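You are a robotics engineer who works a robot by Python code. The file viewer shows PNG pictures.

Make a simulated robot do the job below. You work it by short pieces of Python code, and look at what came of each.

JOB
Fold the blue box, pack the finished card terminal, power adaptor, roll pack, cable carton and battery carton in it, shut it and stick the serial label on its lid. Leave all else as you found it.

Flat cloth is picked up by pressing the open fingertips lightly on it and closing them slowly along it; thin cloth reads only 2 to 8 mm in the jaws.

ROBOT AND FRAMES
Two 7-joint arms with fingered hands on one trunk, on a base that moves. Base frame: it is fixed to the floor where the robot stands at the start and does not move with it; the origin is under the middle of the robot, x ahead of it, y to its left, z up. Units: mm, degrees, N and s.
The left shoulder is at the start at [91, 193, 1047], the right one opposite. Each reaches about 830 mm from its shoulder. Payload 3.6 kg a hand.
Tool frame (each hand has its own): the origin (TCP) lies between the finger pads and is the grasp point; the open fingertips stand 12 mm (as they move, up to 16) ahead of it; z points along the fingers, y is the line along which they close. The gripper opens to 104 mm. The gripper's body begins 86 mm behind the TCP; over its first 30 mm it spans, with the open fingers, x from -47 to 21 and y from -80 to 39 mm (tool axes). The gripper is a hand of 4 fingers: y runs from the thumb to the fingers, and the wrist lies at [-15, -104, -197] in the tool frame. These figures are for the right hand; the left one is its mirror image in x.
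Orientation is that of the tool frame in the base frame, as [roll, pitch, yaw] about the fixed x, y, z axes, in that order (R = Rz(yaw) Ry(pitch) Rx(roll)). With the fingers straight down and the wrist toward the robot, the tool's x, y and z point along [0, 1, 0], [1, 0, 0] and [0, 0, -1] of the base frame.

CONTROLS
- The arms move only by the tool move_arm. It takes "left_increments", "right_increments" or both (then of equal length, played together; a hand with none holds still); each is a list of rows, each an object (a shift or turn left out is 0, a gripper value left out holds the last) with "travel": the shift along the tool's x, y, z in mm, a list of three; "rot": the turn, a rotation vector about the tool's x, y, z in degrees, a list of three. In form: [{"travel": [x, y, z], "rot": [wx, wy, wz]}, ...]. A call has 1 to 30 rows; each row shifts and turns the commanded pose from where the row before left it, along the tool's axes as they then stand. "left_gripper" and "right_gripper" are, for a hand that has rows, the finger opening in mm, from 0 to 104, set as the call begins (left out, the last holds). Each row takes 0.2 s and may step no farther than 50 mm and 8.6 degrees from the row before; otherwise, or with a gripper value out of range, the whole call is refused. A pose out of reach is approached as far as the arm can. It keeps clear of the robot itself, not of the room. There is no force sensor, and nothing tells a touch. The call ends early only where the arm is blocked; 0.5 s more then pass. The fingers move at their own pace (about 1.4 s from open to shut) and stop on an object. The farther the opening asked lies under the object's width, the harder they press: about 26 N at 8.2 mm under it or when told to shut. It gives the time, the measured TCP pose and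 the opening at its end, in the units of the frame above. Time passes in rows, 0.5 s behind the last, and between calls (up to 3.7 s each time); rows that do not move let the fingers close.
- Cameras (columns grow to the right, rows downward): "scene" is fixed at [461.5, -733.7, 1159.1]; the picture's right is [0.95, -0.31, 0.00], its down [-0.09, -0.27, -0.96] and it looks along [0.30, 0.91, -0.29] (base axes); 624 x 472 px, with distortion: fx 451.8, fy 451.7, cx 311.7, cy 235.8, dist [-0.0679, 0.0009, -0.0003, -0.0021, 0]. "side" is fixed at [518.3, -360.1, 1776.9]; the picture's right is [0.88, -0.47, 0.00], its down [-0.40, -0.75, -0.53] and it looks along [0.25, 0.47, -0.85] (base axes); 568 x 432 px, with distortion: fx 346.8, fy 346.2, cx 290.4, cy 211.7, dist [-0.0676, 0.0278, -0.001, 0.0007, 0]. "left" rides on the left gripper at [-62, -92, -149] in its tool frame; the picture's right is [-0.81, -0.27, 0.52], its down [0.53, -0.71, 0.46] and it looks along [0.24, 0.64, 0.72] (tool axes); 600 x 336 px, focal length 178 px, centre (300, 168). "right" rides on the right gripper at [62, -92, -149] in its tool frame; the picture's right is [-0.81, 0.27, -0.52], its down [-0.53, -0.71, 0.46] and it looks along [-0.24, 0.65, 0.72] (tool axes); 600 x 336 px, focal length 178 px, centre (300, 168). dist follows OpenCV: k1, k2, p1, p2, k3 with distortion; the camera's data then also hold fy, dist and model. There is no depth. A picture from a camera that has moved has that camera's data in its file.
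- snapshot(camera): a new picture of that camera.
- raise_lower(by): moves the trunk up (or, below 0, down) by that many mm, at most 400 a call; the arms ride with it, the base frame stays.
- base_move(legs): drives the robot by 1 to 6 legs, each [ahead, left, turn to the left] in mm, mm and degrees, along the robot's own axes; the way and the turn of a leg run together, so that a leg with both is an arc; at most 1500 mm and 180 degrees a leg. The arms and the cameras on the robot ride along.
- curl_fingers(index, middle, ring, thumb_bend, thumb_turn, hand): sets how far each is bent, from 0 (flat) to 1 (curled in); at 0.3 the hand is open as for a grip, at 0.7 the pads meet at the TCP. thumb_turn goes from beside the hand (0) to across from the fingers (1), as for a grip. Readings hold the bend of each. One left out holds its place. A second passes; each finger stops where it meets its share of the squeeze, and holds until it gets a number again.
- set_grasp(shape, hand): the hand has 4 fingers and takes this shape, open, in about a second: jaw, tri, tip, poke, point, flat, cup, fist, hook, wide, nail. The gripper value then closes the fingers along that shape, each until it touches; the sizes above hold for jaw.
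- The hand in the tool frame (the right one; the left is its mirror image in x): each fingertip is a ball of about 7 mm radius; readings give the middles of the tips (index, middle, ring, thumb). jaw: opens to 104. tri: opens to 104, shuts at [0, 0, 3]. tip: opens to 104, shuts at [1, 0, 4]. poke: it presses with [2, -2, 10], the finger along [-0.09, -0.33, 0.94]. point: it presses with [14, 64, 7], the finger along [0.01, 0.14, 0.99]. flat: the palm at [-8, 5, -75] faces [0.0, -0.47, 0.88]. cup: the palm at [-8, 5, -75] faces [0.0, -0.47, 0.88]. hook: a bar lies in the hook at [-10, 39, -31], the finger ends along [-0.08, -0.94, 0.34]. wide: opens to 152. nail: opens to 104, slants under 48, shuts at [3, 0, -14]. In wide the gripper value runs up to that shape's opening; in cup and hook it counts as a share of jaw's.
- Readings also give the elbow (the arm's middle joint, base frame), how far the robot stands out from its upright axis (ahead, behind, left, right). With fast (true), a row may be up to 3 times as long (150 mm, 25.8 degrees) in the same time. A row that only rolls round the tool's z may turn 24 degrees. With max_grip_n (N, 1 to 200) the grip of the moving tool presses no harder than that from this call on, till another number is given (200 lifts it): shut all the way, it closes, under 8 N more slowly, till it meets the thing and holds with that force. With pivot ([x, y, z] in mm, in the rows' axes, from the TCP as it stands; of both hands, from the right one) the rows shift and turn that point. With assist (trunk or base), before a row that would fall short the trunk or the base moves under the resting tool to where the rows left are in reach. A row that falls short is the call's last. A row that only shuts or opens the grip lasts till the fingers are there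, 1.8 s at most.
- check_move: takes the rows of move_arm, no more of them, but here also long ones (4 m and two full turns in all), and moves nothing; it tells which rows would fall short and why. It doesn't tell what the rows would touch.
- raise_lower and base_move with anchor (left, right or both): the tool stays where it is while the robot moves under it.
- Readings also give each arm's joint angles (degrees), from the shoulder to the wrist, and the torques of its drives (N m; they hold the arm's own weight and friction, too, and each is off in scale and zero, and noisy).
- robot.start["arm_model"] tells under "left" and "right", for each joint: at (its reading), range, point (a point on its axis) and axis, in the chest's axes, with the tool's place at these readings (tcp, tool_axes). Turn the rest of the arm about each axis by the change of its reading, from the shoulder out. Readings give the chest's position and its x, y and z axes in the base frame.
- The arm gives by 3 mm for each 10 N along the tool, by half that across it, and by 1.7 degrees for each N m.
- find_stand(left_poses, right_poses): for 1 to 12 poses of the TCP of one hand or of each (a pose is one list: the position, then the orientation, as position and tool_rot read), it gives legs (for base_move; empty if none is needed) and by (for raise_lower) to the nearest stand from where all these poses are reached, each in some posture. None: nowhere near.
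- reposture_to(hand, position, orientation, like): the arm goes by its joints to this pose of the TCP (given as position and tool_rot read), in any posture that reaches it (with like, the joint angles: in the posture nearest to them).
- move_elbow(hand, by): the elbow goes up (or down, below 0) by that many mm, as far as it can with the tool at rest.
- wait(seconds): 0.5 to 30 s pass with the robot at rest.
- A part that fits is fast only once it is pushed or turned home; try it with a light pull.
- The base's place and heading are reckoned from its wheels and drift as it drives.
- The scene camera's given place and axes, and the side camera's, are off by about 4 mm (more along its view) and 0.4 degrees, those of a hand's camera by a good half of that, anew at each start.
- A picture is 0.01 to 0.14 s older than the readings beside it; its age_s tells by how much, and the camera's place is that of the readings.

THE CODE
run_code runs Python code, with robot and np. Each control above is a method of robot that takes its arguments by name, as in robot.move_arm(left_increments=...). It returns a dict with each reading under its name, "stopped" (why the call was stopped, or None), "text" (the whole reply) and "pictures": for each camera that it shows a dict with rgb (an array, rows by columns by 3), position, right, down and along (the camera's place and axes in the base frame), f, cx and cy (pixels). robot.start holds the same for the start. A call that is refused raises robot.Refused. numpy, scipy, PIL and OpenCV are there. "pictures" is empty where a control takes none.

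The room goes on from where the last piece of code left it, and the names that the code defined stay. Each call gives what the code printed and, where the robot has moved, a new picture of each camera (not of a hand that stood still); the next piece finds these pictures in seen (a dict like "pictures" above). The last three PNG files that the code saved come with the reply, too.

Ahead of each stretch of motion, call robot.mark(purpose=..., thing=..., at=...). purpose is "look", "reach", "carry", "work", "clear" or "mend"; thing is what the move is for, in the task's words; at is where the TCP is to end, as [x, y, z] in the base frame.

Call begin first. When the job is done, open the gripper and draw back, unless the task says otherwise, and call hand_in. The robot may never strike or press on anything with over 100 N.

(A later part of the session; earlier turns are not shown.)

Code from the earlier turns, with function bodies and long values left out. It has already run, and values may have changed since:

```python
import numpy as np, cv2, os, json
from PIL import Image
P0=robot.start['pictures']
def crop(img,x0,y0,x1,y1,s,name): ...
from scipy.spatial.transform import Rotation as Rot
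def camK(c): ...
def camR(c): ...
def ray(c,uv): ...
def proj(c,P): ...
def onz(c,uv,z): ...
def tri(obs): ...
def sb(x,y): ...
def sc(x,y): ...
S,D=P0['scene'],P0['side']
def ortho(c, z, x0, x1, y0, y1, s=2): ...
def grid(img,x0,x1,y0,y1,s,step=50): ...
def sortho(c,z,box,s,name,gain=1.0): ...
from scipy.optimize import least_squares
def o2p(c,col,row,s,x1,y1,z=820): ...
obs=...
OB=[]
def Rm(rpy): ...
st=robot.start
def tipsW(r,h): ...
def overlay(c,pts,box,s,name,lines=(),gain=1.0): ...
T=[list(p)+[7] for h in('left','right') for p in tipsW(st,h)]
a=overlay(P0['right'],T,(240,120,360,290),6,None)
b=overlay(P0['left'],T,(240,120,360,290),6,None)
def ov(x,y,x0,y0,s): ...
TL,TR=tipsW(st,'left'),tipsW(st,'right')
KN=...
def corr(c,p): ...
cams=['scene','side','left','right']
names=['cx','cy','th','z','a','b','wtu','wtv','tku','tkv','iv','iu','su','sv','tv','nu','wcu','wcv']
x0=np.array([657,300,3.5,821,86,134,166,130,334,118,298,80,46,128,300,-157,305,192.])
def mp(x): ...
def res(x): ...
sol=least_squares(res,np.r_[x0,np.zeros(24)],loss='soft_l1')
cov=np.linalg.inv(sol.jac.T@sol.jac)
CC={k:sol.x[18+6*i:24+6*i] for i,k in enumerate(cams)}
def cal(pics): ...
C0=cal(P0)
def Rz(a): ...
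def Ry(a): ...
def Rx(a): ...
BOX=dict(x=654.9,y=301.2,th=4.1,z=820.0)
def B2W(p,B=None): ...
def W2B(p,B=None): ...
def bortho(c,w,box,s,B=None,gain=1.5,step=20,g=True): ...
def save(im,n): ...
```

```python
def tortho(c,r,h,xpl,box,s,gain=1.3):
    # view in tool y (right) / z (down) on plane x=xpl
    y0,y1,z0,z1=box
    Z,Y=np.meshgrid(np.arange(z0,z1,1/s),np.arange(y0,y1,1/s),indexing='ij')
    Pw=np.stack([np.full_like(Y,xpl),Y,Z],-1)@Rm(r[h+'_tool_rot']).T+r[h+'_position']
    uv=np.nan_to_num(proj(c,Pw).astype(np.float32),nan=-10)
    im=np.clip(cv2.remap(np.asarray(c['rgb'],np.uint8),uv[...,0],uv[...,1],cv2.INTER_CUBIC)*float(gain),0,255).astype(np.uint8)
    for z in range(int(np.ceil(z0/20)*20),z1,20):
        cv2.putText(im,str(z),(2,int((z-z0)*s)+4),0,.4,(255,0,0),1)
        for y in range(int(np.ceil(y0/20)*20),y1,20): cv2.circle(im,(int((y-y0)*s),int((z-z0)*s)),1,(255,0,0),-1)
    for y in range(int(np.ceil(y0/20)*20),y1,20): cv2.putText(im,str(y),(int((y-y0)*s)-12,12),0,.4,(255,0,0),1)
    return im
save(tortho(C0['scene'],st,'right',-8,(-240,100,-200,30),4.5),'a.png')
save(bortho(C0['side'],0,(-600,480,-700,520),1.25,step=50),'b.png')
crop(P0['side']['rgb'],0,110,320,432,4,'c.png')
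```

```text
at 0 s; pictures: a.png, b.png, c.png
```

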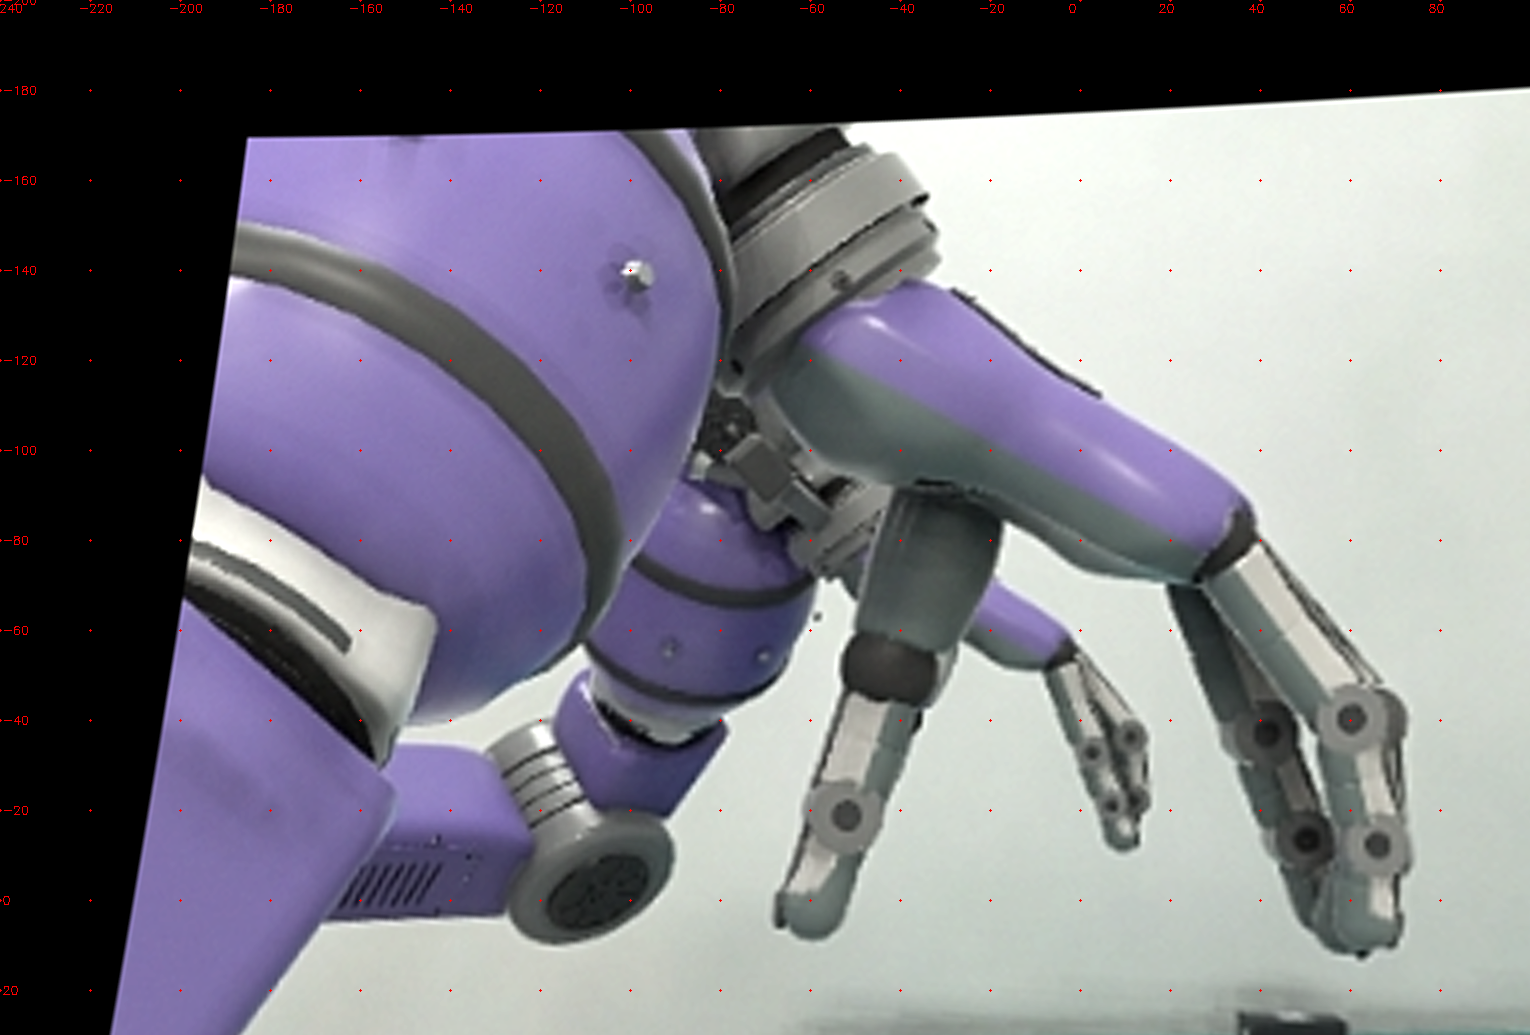

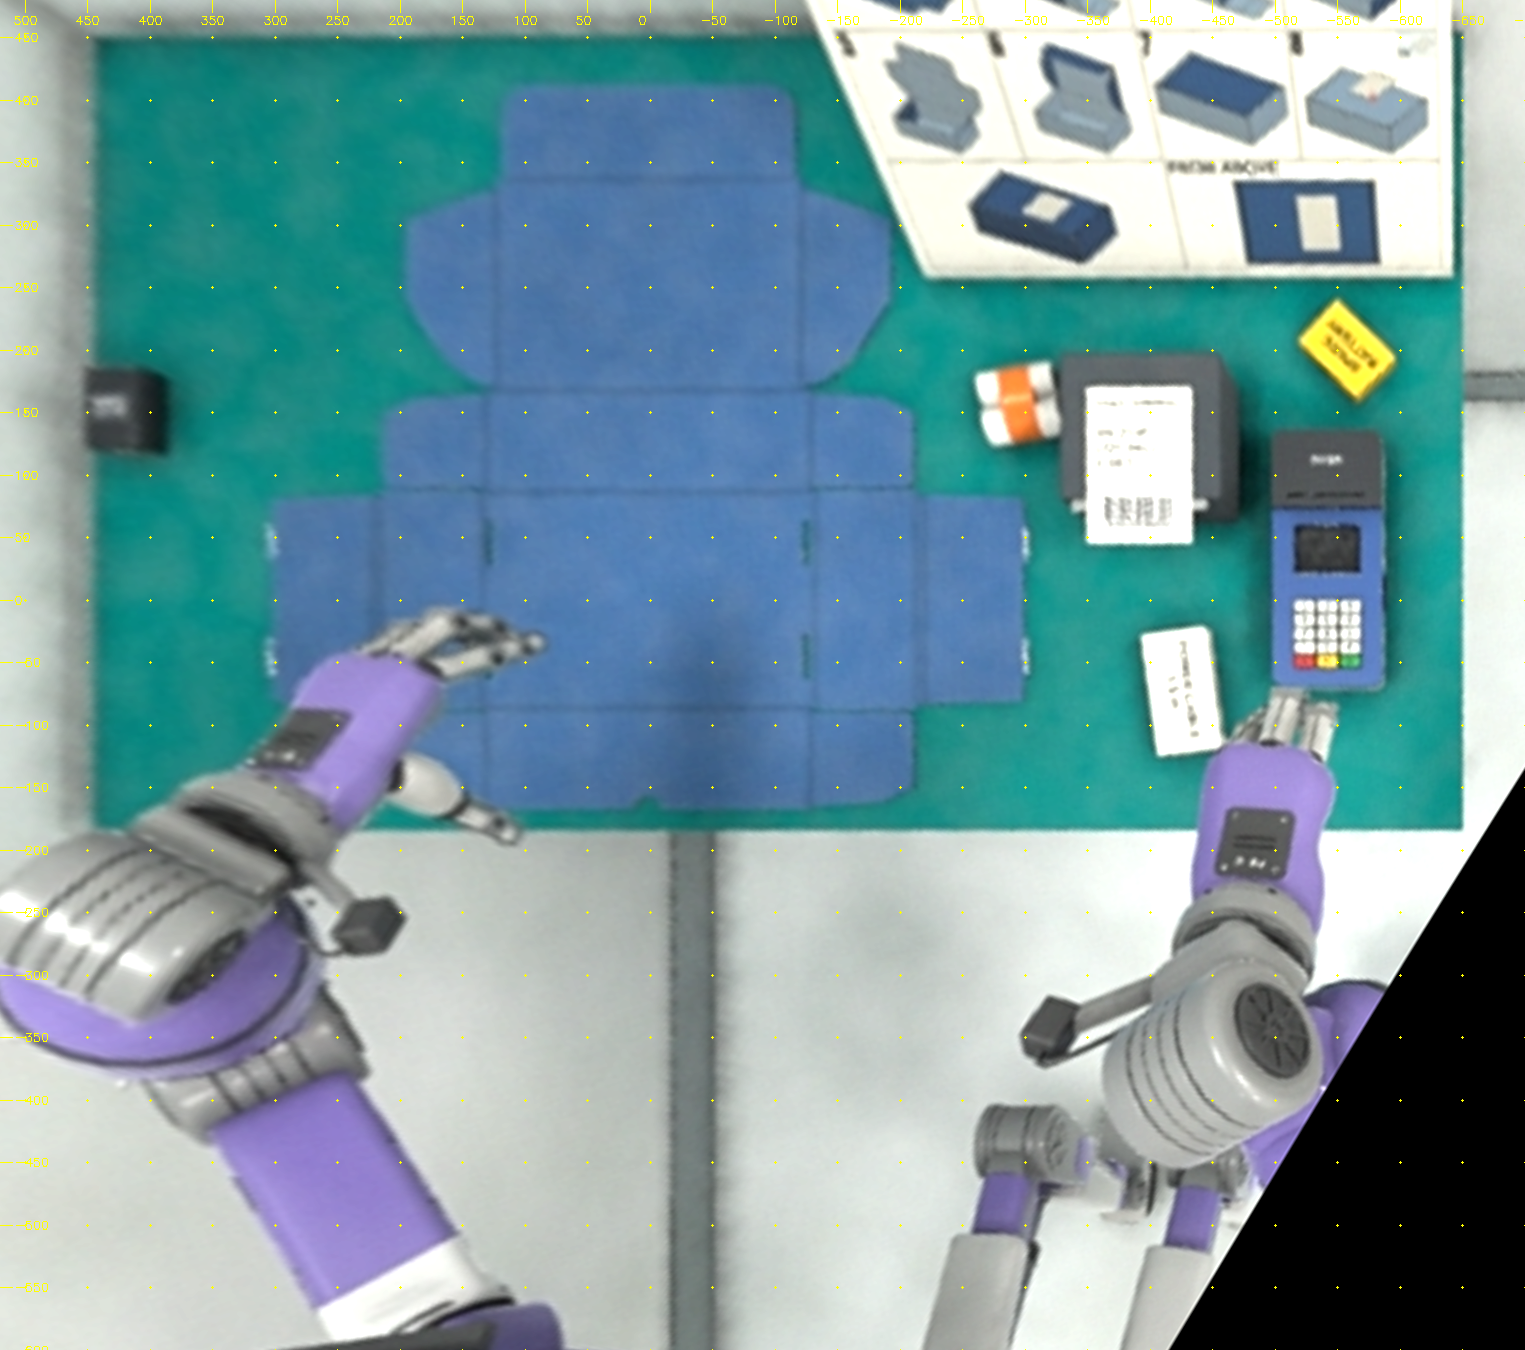

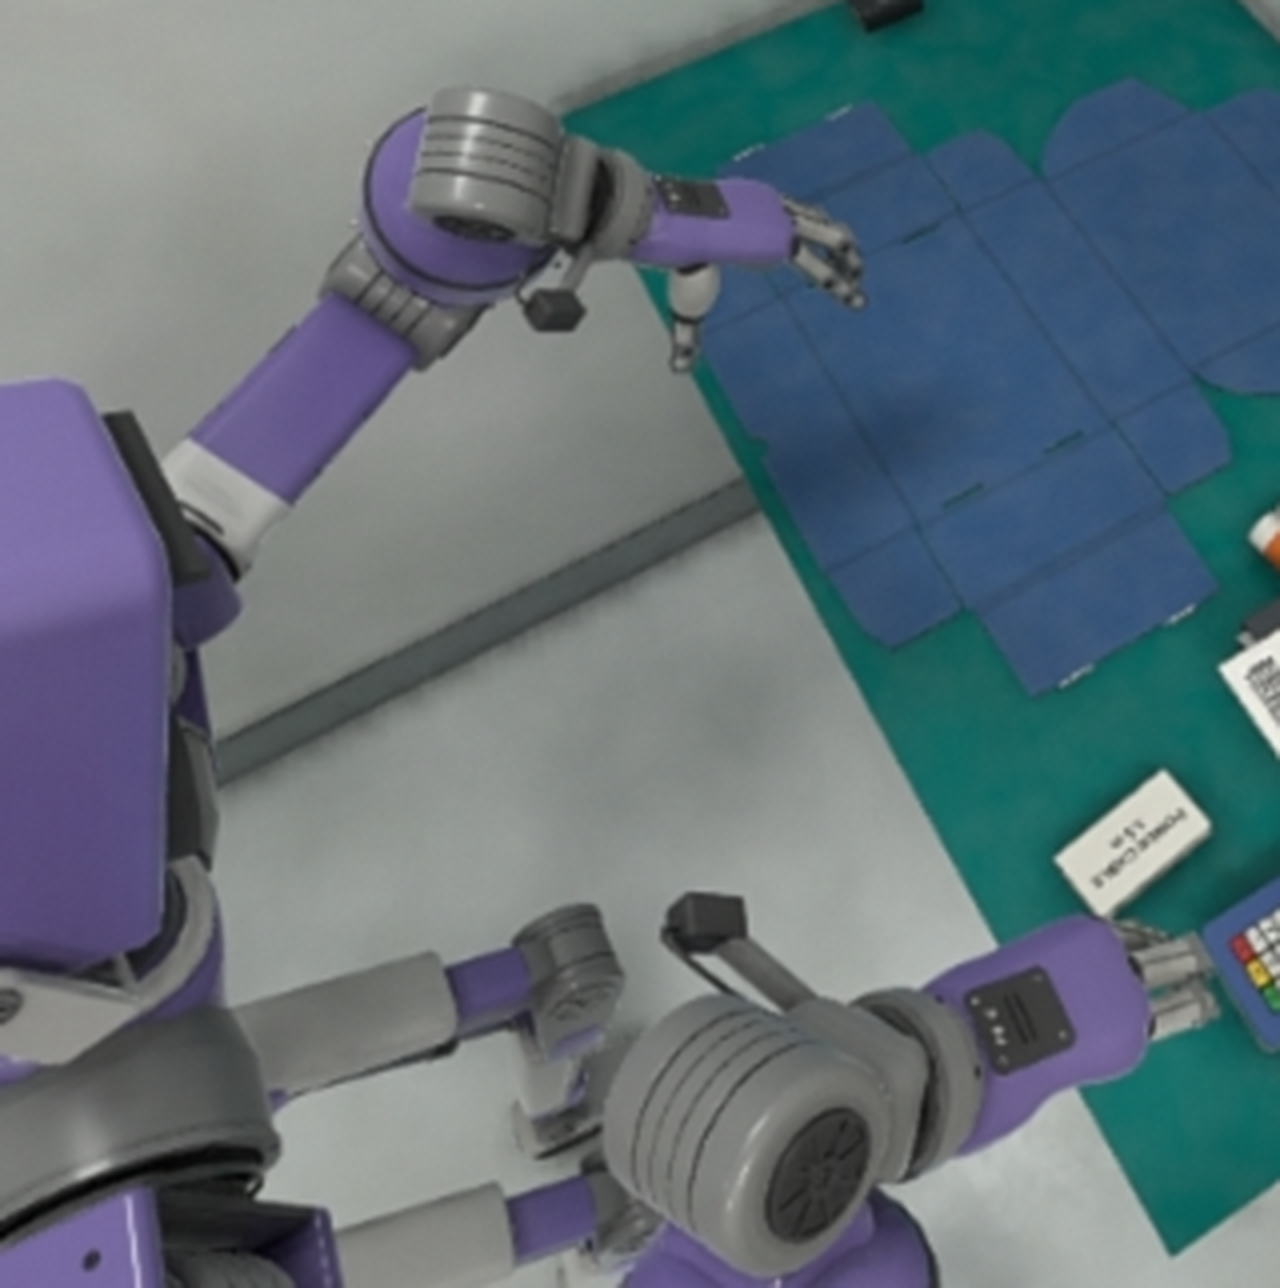

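```python
lib = r'''
import numpy as np, cv2
from scipy.spatial.transform import Rotation as Rot, Slerp
from scipy.optimize import least_squares
AM=robot.start['arm_model']
def rodr(a,t):
    K=np.array([[0,-a[2],a[1]],[a[2],0,-a[0]],[-a[1],a[0],0]]); return np.eye(3)+np.sin(t)*K+(1-np.cos(t))*K@K
AMn={h:dict(at=np.array(m['at']),pt=np.array(m['point']),ax=np.array(m['axis'])/np.linalg.norm(m['axis'],axis=1)[:,None],tcp=np.array(m['tcp']),R=Rot.from_matrix(np.array(m['tool_axes']).T).as_matrix(),rg=np.array(m['range'])) for h,m in AM.items()}
def fk(h,q,chest):
    m=AMn[h]; R=chest[1].copy(); t=np.array(chest[0],float); pts=[];axs=[]
    for i in range(7):
        pts.append(R@m['pt'][i]+t); axs.append(R@m['ax'][i])
        Ri=rodr(m['ax'][i],np.radians(q[i]-m['at'][i]))
        t=t+R@(m['pt'][i]-Ri@m['pt'][i]); R=R@Ri
    return R@m['tcp']+t,R@m['R'],np.array(pts),np.array(axs)
def chest_of(r): return (np.array(r['chest position']),np.array(r['chest axes']).T)
def ik(h,p,R,chest,q0,elbow=None,it=60,marg=3):
    m=AMn[h]; q=np.array(q0,float); lo,hi=m['rg'][:,0]+marg,m['rg'][:,1]-marg
    for k in range(it):
        pp,RR,pts,axs=fk(h,q,chest)
        e=np.r_[p-pp,200*Rot.from_matrix(R@RR.T).as_rotvec()]
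        J=np.vstack([np.cross(axs,pp-pts).T,200*axs.T])
        g=np.zeros(7)
        if elbow is not None and k<it-12:
            Je=np.cross(axs,pts[3]-pts).T; Je[:,3:]=0
            g=Je.T@(np.array(elbow)-pts[3])/1e5
        free=np.ones(7,bool)
        for _ in range(3):
            Jf=J*free; Ji=Jf.T@np.linalg.inv(Jf@Jf.T+100*np.eye(6))
            dq=np.degrees(Ji@e+(np.diag(free*1.)-Ji@Jf)@g)
            bad=((q<=lo+1e-6)&(dq<0))|((q>=hi-1e-6)&(dq>0))
            if not (bad&free).any(): break
            free&=~bad
        dq*=min(1,20/max(1e-9,np.abs(dq).max()))
        q=np.clip(q+dq,lo,hi)
        if elbow is None and np.linalg.norm(e)<.2: break
    pp,RR,pts,axs=fk(h,q,chest)
    return q,float(np.linalg.norm(np.r_[p-pp,200*Rot.from_matrix(R@RR.T).as_rotvec()])),pts
R0=np.array([[0,1,0],[1,0,0],[0,0,-1.]]).T
def ori(yaw=0,pitch=0,roll=0,B=None):
    """hand heading yaw (left +) in box frame; pitch + lifts the fingers forward; roll + about the heading (right-handed)"""
    B=B or BOX
    return Rz(B['th']+yaw)@Rx(roll)@Ry(-pitch)@R0
def mir(h,p):
    p=np.array(p,float)
    if h=='left': p=p.copy(); p[...,0]*=-1
    return p
# ---- box model
def panels(A):
    g=lambda k:A.get(k,0.)
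    out={}
    def T(Rm_,o): return lambda P:(np.array(P,float)-o)@Rm_.T+o
    def poly(L): return np.array([[u,v,1.5] for u,v in L],float)
    I=lambda P:np.array(P,float)
    def ch(f,gg): return lambda P:f(gg(P))
    out['base']=poly([(-86.5,-132.5),(86.5,-132.5),(86.5,132.5),(-86.5,132.5)])
    F=T(Ry(g('front')),np.array([-86.5,0,1.5])); Bk=T(Ry(-g('back')),np.array([86.5,0,1.5]))
    out['front']=F(poly([(-86.5,-129),(-167.5,-129),(-167.5,129),(-86.5,129)]))
    out['back']=Bk(poly([(86.5,-129),(167,-129),(167,129),(86.5,129)]))
    Ld=ch(Bk,T(Ry(-g('lid')),np.array([167,0,1.5])))
    out['lid']=Ld(poly([(167,-121),(335,-121),(335,121),(167,121)]))
    out['tuck']=Ld(T(Ry(-g('tuck')),np.array([335,0,1.5]))(poly([(335,-118),(398,-116),(411,-103),(411,103),(398,116),(335,118)])))
    for s,n in((1,'L'),(-1,'R')):
        ear=[(89,129),(89.5,211),(150,211),(161,188),(165.5,129)]
        out['eF'+n]=F(T(Rx(s*g('eF'+n)),np.array([0,s*129,1.5]))(poly([(-u,s*v) for u,v in ear])))
        out['eB'+n]=Bk(T(Rx(s*g('eB'+n)),np.array([0,s*129,1.5]))(poly([(u,s*v) for u,v in ear])))
        out['wing'+n]=Ld(T(Rx(s*g('wing'+n)),np.array([0,s*121,1.5]))(poly([(u,s*v) for u,v in [(168,121),(171,134),(188,162),(237,192.5),(302,192.5),(331,121)]])))
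        O=T(Rx(s*g('side'+n)),np.array([0,s*132.5,1.5]))
        out['side'+n]=O(poly([(-87,s*132.5),(-87,s*213),(87,s*213),(87,s*132.5)]))
        r=g('roll'+n); Sp=ch(O,T(Rx(s*r/2),np.array([0,s*213,1.5]))); In=ch(Sp,T(Rx(s*r/2),np.array([0,s*220,1.5])))
        out['inner'+n]=In(poly([(-84,s*220),(-81,s*299),(81,s*299),(84,s*220)]))
    if 'tip' in A:
        o=np.array([A.get('edge',-40),0,0.]); out={k:(v-o)@Ry(-A['tip']).T+o for k,v in out.items()}
    return out
def blines(A,B=None,only=None):
    return [B2W(np.vstack([p,p[:1]]),B) for k,p in panels(A).items() if only is None or k in only]
def dpoly(P,poly):
    n=np.cross(poly[1]-poly[0],poly[2]-poly[1]); n/=np.linalg.norm(n)
    d=(P-poly[0])@n; ins=np.ones(len(P),bool); de=np.full(len(P),1e9)
    for i in range(len(poly)):
        a,b=poly[i],poly[(i+1)%len(poly)]; e=b-a
        ins&=((P-a)@np.cross(n,e))>=0
        t=np.clip((P-a)@e/(e@e),0,1); de=np.minimum(de,np.linalg.norm(P-a-t[:,None]*e,axis=1))
    return np.where(ins,np.abs(d),de)-1.5
def dbox(P,c,half,yaw):
    q=np.abs((P-c)@Rz(yaw))-half
    return np.linalg.norm(np.maximum(q,0),axis=1)+np.minimum(q.max(1),0)
# ---- hand model (right hand, tool frame)
MCP=np.array([[10,22,-79.],[-12,29,-82],[-35,27,-77]]); FL=np.array([[46,26,18.],[50,28,18],[47,27,15]])
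def chain(a,tip,L,sgn,cpl=.7):
    d=tip-a; D_=np.linalg.norm(d); e1=d/D_
    e2=np.cross([sgn,0,0],e1); e2/=np.linalg.norm(e2)
    ts=np.radians(np.arange(0,120,1.)); an=np.stack([0*ts,ts,ts*(1+cpl)],1)
    X=(np.cos(an)*L).cumsum(1);Y=(np.sin(an)*L).cumsum(1); r=np.hypot(X[:,-1],Y[:,-1])
    i=np.argmin(np.abs(r-D_)); ph=np.arctan2(Y[i,-1],X[i,-1]); k=D_/r[i]
    x=(X[i]*np.cos(ph)+Y[i]*np.sin(ph))*k; y=(-X[i]*np.sin(ph)+Y[i]*np.cos(ph))*k
    return np.vstack([a,a+x[:,None]*e1+y[:,None]*e2])
def seg(a,b,ra,rb,nm,step=6):
    n=max(2,int(np.linalg.norm(np.array(a)-b)/step)+1)
    return [(p,r,nm) for p,r in zip(np.linspace(a,b,n),np.linspace(ra,rb,n))]
def handS(h,tips):
    """tips in the right hand's tool frame; gives spheres in the tool frame of hand h"""
    tips=np.array(tips,float); S_=[]
    for i,nm in enumerate(['index','middle','ring']):
        c=chain(MCP[i],tips[i],FL[i],1)
        S_+=seg(c[0],c[1],9.5,8.5,nm+'1')+seg(c[1],c[2],8.5,8,nm+'2')+seg(c[2],c[3],7.8,7.3,nm+'3')
    c=chain(np.array([0,-30,-96.]),tips[3],np.array([48,33,22.]),-1,1.)
    S_+=seg(c[0],c[1],16,12,'thumb1')+seg(c[1],c[2],10,9,'thumb2')+seg(c[2],c[3],8.5,7.4,'thumb3')
    for x in(-33,-13,7):
        S_+=seg([x,22,-82],[x,-12,-101],13,17,'palm',9)+seg([x*.7-4,-12,-101],[x*.7-4,-46,-116],18,21,'palm',9)
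    S_+=seg([-15,-57,-136],[-15,-75,-158],33,38,'flange',12)+[(np.array([-15,-104,-197.]),58,'wrist')]
    S_+=[(np.array([62,-98,-156.]),22,'cam')]+seg([15,-80,-160],[55,-95,-158],10,10,'cam',12)
    return mir(h,np.array([s[0] for s in S_])),np.array([s[1] for s in S_],float),np.array([s[2] for s in S_])
def armS(pts):
    a=pts[4];w=pts[5];e=pts[3];s=pts[1]
    S_=seg(a+(w-a)*.15,a+(w-a)*.55,62,68,'forearm',25)+[(e,58,'elbow'),(a,50,'forearm')]+seg(s,e,50,45,'upper',40)
    return np.array([s[0] for s in S_]),np.array([s[1] for s in S_],float),np.array([s[2] for s in S_])
def jawT(o):
    f=np.clip(o/104,0,1); a=np.array([[6,7,4],[-11,7,4],[-27,8,0],[0,-8,3.]]); b=np.array([[6,59,3],[-11,59,4],[-28,60,0],[0,-60,2.]])
    return a+(b-a)*f
def worldS(h,p,R,tips,pts=None):
    c,r,n=handS(h,tips); c=c@R.T+p
    if pts is not None:
        c2,r2,n2=armS(pts); c=np.vstack([c,c2]); r=np.r_[r,r2]; n=np.r_[n,n2]
    return c,r,n
def clear(S_,A,B=None,other=None,lim=12,skip=()):
    c,r,n=S_; out=[]
    if A is not None:
        Pb=W2B(c,B)
        for k,pl in panels(A).items():
            if k in skip: continue
            d=dpoly(Pb,pl)-r; i=d.argmin(); out.append((d[i],k,n[i]))
    P0_=W2B(c,TAB)
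    for k,(cc,hf,yw) in OBST.items():
        if k in skip: continue
        d=dbox(P0_,np.array(cc,float),np.array(hf,float),yw)-r; i=d.argmin(); out.append((d[i],k,n[i]))
    d=dpoly(P0_,STAND)-r; i=d.argmin(); out.append((d[i],'stand',n[i]))
    if other is not None:
        d=np.linalg.norm(c[:,None]-other[0][None],axis=2)-r[:,None]-other[1][None]; i,j=np.unravel_index(d.argmin(),d.shape); out.append((d[i,j]-10,'other:'+other[2][j],n[i]))
    return ' '.join(f'{k}/{m}:{d:.0f}' for d,k,m in sorted(out) if d<lim)
'''
open('lib.py','w').write(lib); exec(lib)
TAB=dict(BOX)
C=C0
print('wall base',W2B(onz(C['side'],[[55,306],[191,237]],0)))
print('knee',tri([(C['side'],(142,355)),(C['scene'],(42,466))]))
def TB(*o): 
    p,e=tri([(C[k],np.array(uv)) for k,uv in o]); return W2B(p,TAB),e
print('stand top-left',TB(('scene',(461,139)),('side',(390.5,137.5))))
print('stand bot-left',W2B(onz(C['side'],(337.5,211.5),822),TAB),'bot-right',W2B(onz(C['scene'],(556.5,352),822),TAB))
for h in('left','right'):
    p,R,pts,_=fk(h,st[h+'_joint angles'],chest_of(st)); print(p,st[h+'_position'],pts[3],st[h+'_elbow'])
crop(P0['side']['rgb'],250,220,420,390,8,'a.png')
crop(P0['scene']['rgb'],240,240,510,400,5.5,'b.png')
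crop(P0['right']['rgb'],170,60,320,220,8,'c.png')
```

```text
wall base [[-972.4  461.  -820. ]
 [-180.8  456.7 -820. ]]
knee (array([159.3,  71.3, 495. ]), [3.6, 6.6])
stand top-left (array([ 404. , -223.8,  263.5]), [0.6, 0.5])
stand bot-left [ 259.7 -222.     2. ] bot-right [ 261.3 -638.9    2. ]
[ 533.1  233.  1033.4] [533.1, 233.9, 1033.4] [ 320.5  402.9 1011.5] [319.1, 403.9, 1010.4]
[ 515.9 -248.6 1081.1] [515.5, -247.5, 1081.9] [ 304.2 -422.7 1061.2] [302.1, -421.1, 1062.5]
at 0 s; pictures: a.png, b.png, c.png
```

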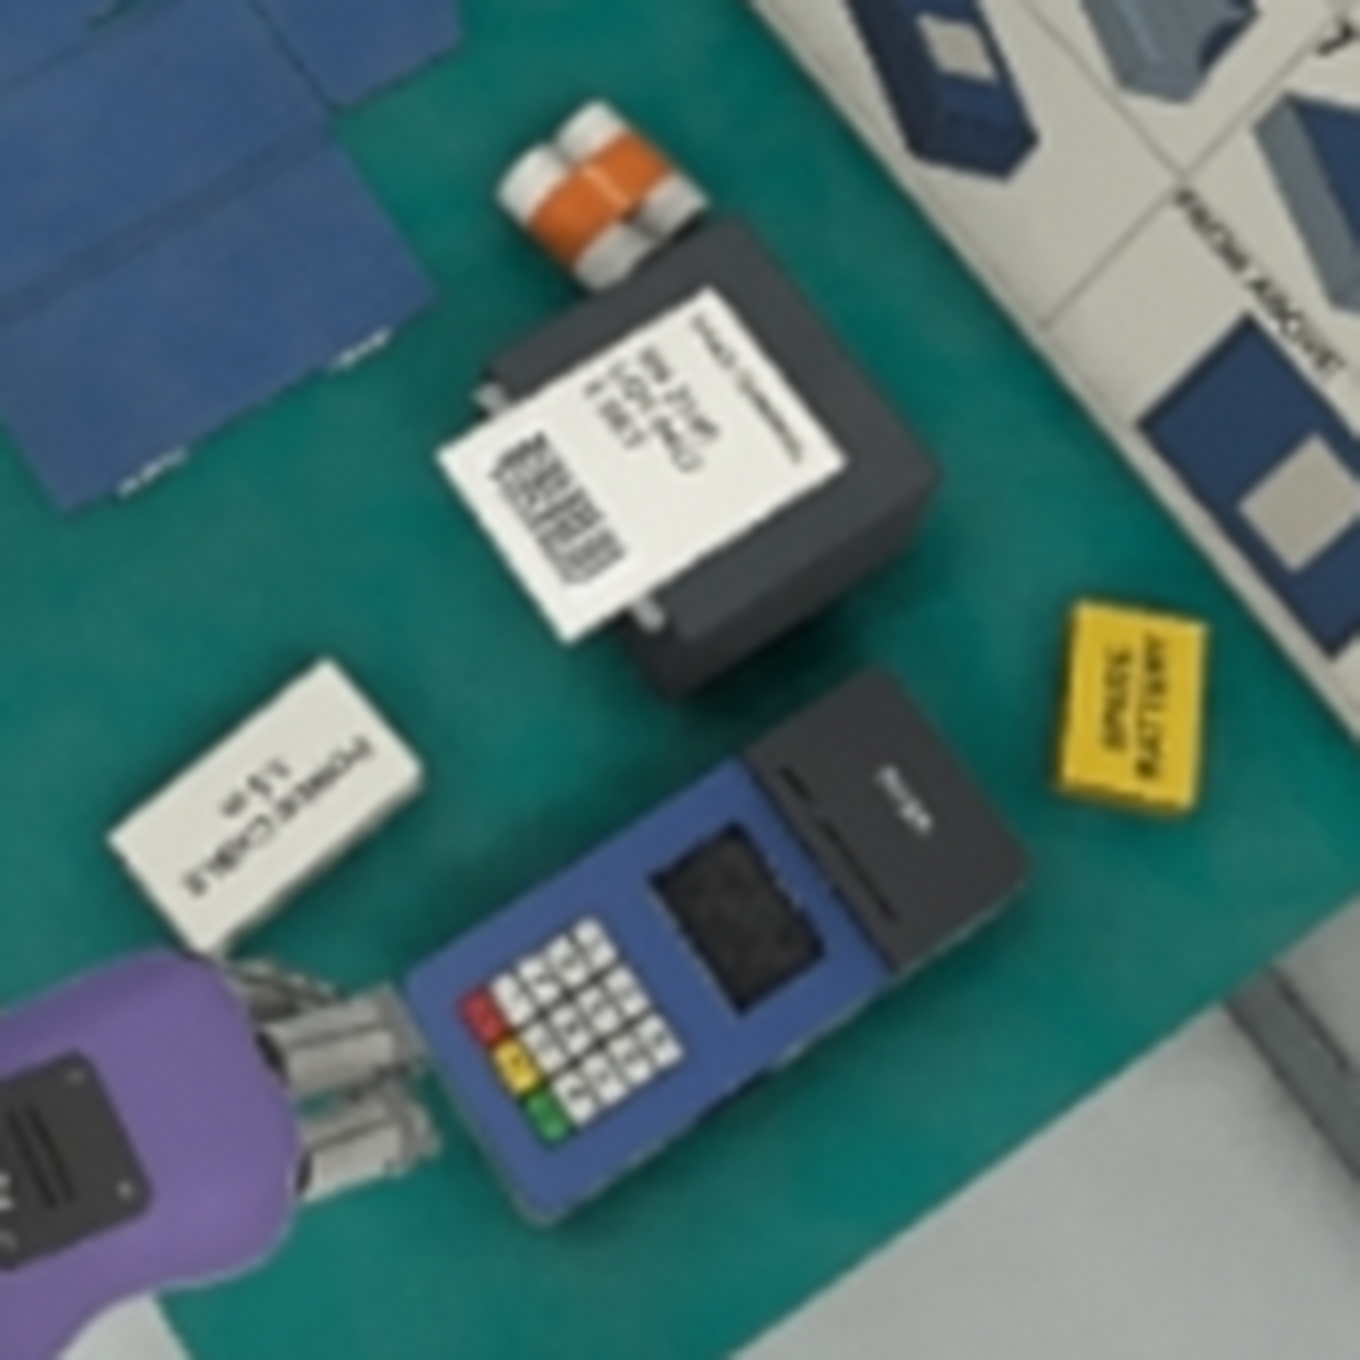

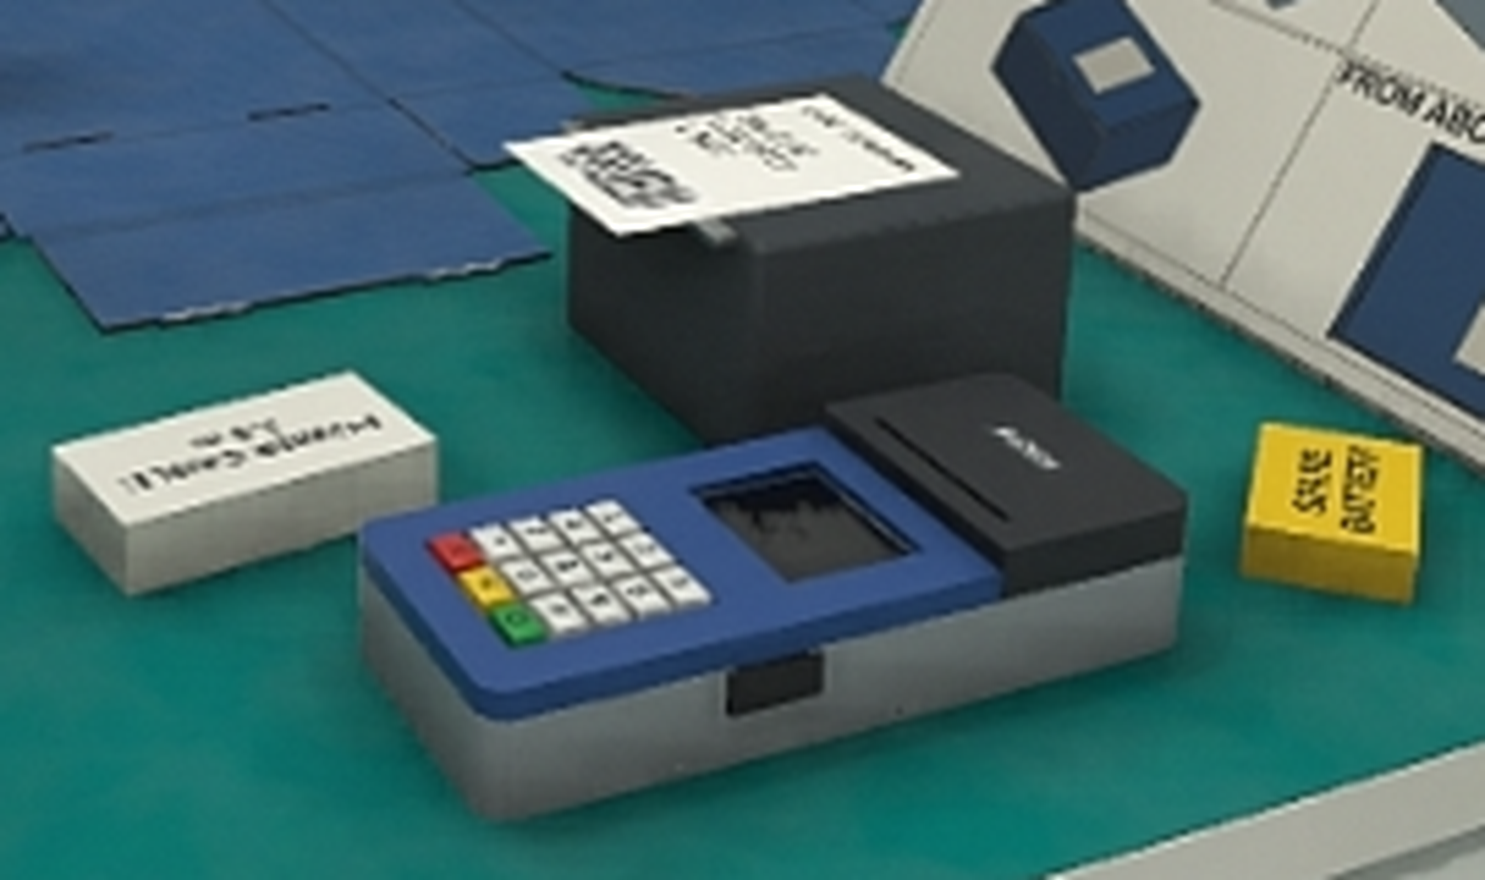

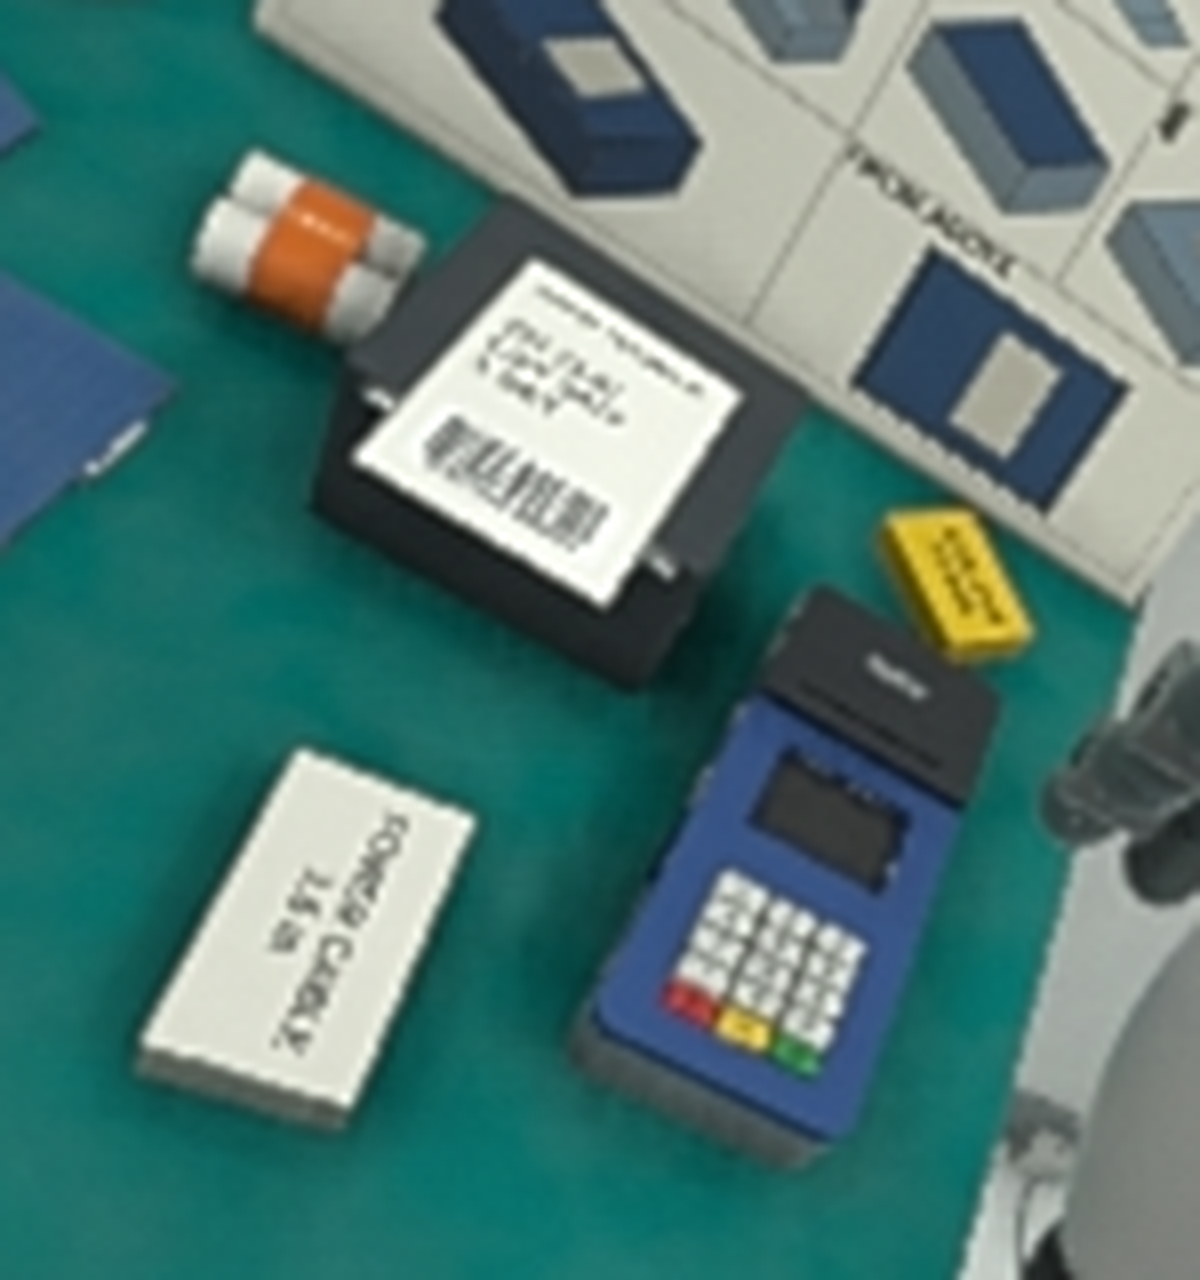

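```python
a_=lambda x,y:('side',ov(x,y,250,220,8)); b_=lambda x,y:('scene',ov(x,y,240,240,5.5)); c_=lambda x,y:('right',ov(x,y,170,60,8))
IT={}
for nm,o in dict(
 labFL=[a_(435,458),b_(500,145),c_(350,459)],labFR=[a_(569,643),b_(617,236),c_(607,608)],labBR=[a_(848,462),b_(960,175),c_(744,394)],labBL=[a_(709,286),b_(825,93),c_(530,258)],
 prTBR=[a_(940,466),b_(1075,192),c_(810,385)],prTBL=[a_(735,213),b_(862,73),c_(503,197)],
 cabFL=[a_(106,838),b_(52,450),c_(140,1043)],cabBL=[a_(325,657),b_(351,370),c_(300,747)],cabBR=[a_(422,770),b_(438,438),c_(478,818)],cabFR=[b_(127,526),c_(348,1105)],
 bat1=[a_(1075,600),b_(1263,422),c_(885,513)],bat2=[a_(1210,622),b_(1425,437),c_(970,508)],bat3=[a_(1192,797),b_(1417,560),c_(1033,630)],bat4=[a_(1057,780),b_(1245,535),c_(950,645)],
 red=[a_(482,1013),b_(452,545),c_(688,997)],green=[a_(546,1113),b_(517,620),c_(795,1053)],
 logo=[a_(903,800),b_(1025,447),c_(897,677)],blkFR=[a_(897,965),b_(1005,550),c_(965,797)],blkFL=[a_(746,752),b_(827,404),c_(757,683)],
 roll=[a_(603,182),c_(318,232)]).items():
    IT[nm],e=TB(*o); print(nm,IT[nm],e)
crop(P0['side']['rgb'],205,95,240,125,20,'a.png')
crop(P0['scene']['rgb'],248,192,288,218,20,'b.png')
save(np.hstack([bortho(C0[k],40,(-100,260,-620,-460),3,TAB) for k in('side','right','scene')]),'c.png')
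```

```text
labFL [  26.6 -372.8   75.7] [0.5, 0.3, 0.6]
labFR [  27.8 -449.7   75.1] [0.5, 0.5, 0.3]
labBR [ 142.1 -449.1   76.3] [0.4, 0.5, 0.0]
labBL [ 141.9 -371.3   76. ] [0.2, 0.5, 0.4]
prTBR [ 169.8 -466.4   73.1] [0.1, 0.1, 0.2]
prTBL [ 167.8 -351.5   72. ] [0.4, 1.2, 0.9]
cabFL [-125.8 -410.7   21.2] [0.3, 0.2, 0.4]
cabBL [ -31.9 -397.8   23. ] [0.1, 0.2, 0.3]
cabBR [ -25.4 -448.1   23.3] [0.2, 0.4, 0.2]
cabFR [-118.4 -458.9   21. ] [0.0, 0.0]
bat1 [ 202.4 -518.2   14.9] [0.5, 0.5, 0.4]
bat2 [ 234.7 -549.7   17.4] [0.7, 0.6, 0.4]
bat3 [ 190.8 -594.2   13.7] [0.1, 0.9, 0.3]
bat4 [ 157.4 -564.3   12.5] [0.3, 0.3, 0.3]
red [ -54.2 -525.2   36.3] [0.5, 0.7, 0.4]
green [ -53.8 -561.1   35.3] [0.4, 0.5, 0.3]
logo [  99.3 -544.    40.5] [0.4, 0.3, 0.2]
blkFR [  65.7 -583.9   39.3] [0.7, 0.8, 0.5]
blkFL [  65.  -502.1   39.4] [0.9, 0.8, 0.8]
roll [ 152.5 -300.5   24.8] [0.2, 0.2]
at 0 s; pictures: a.png, b.png, c.png
```

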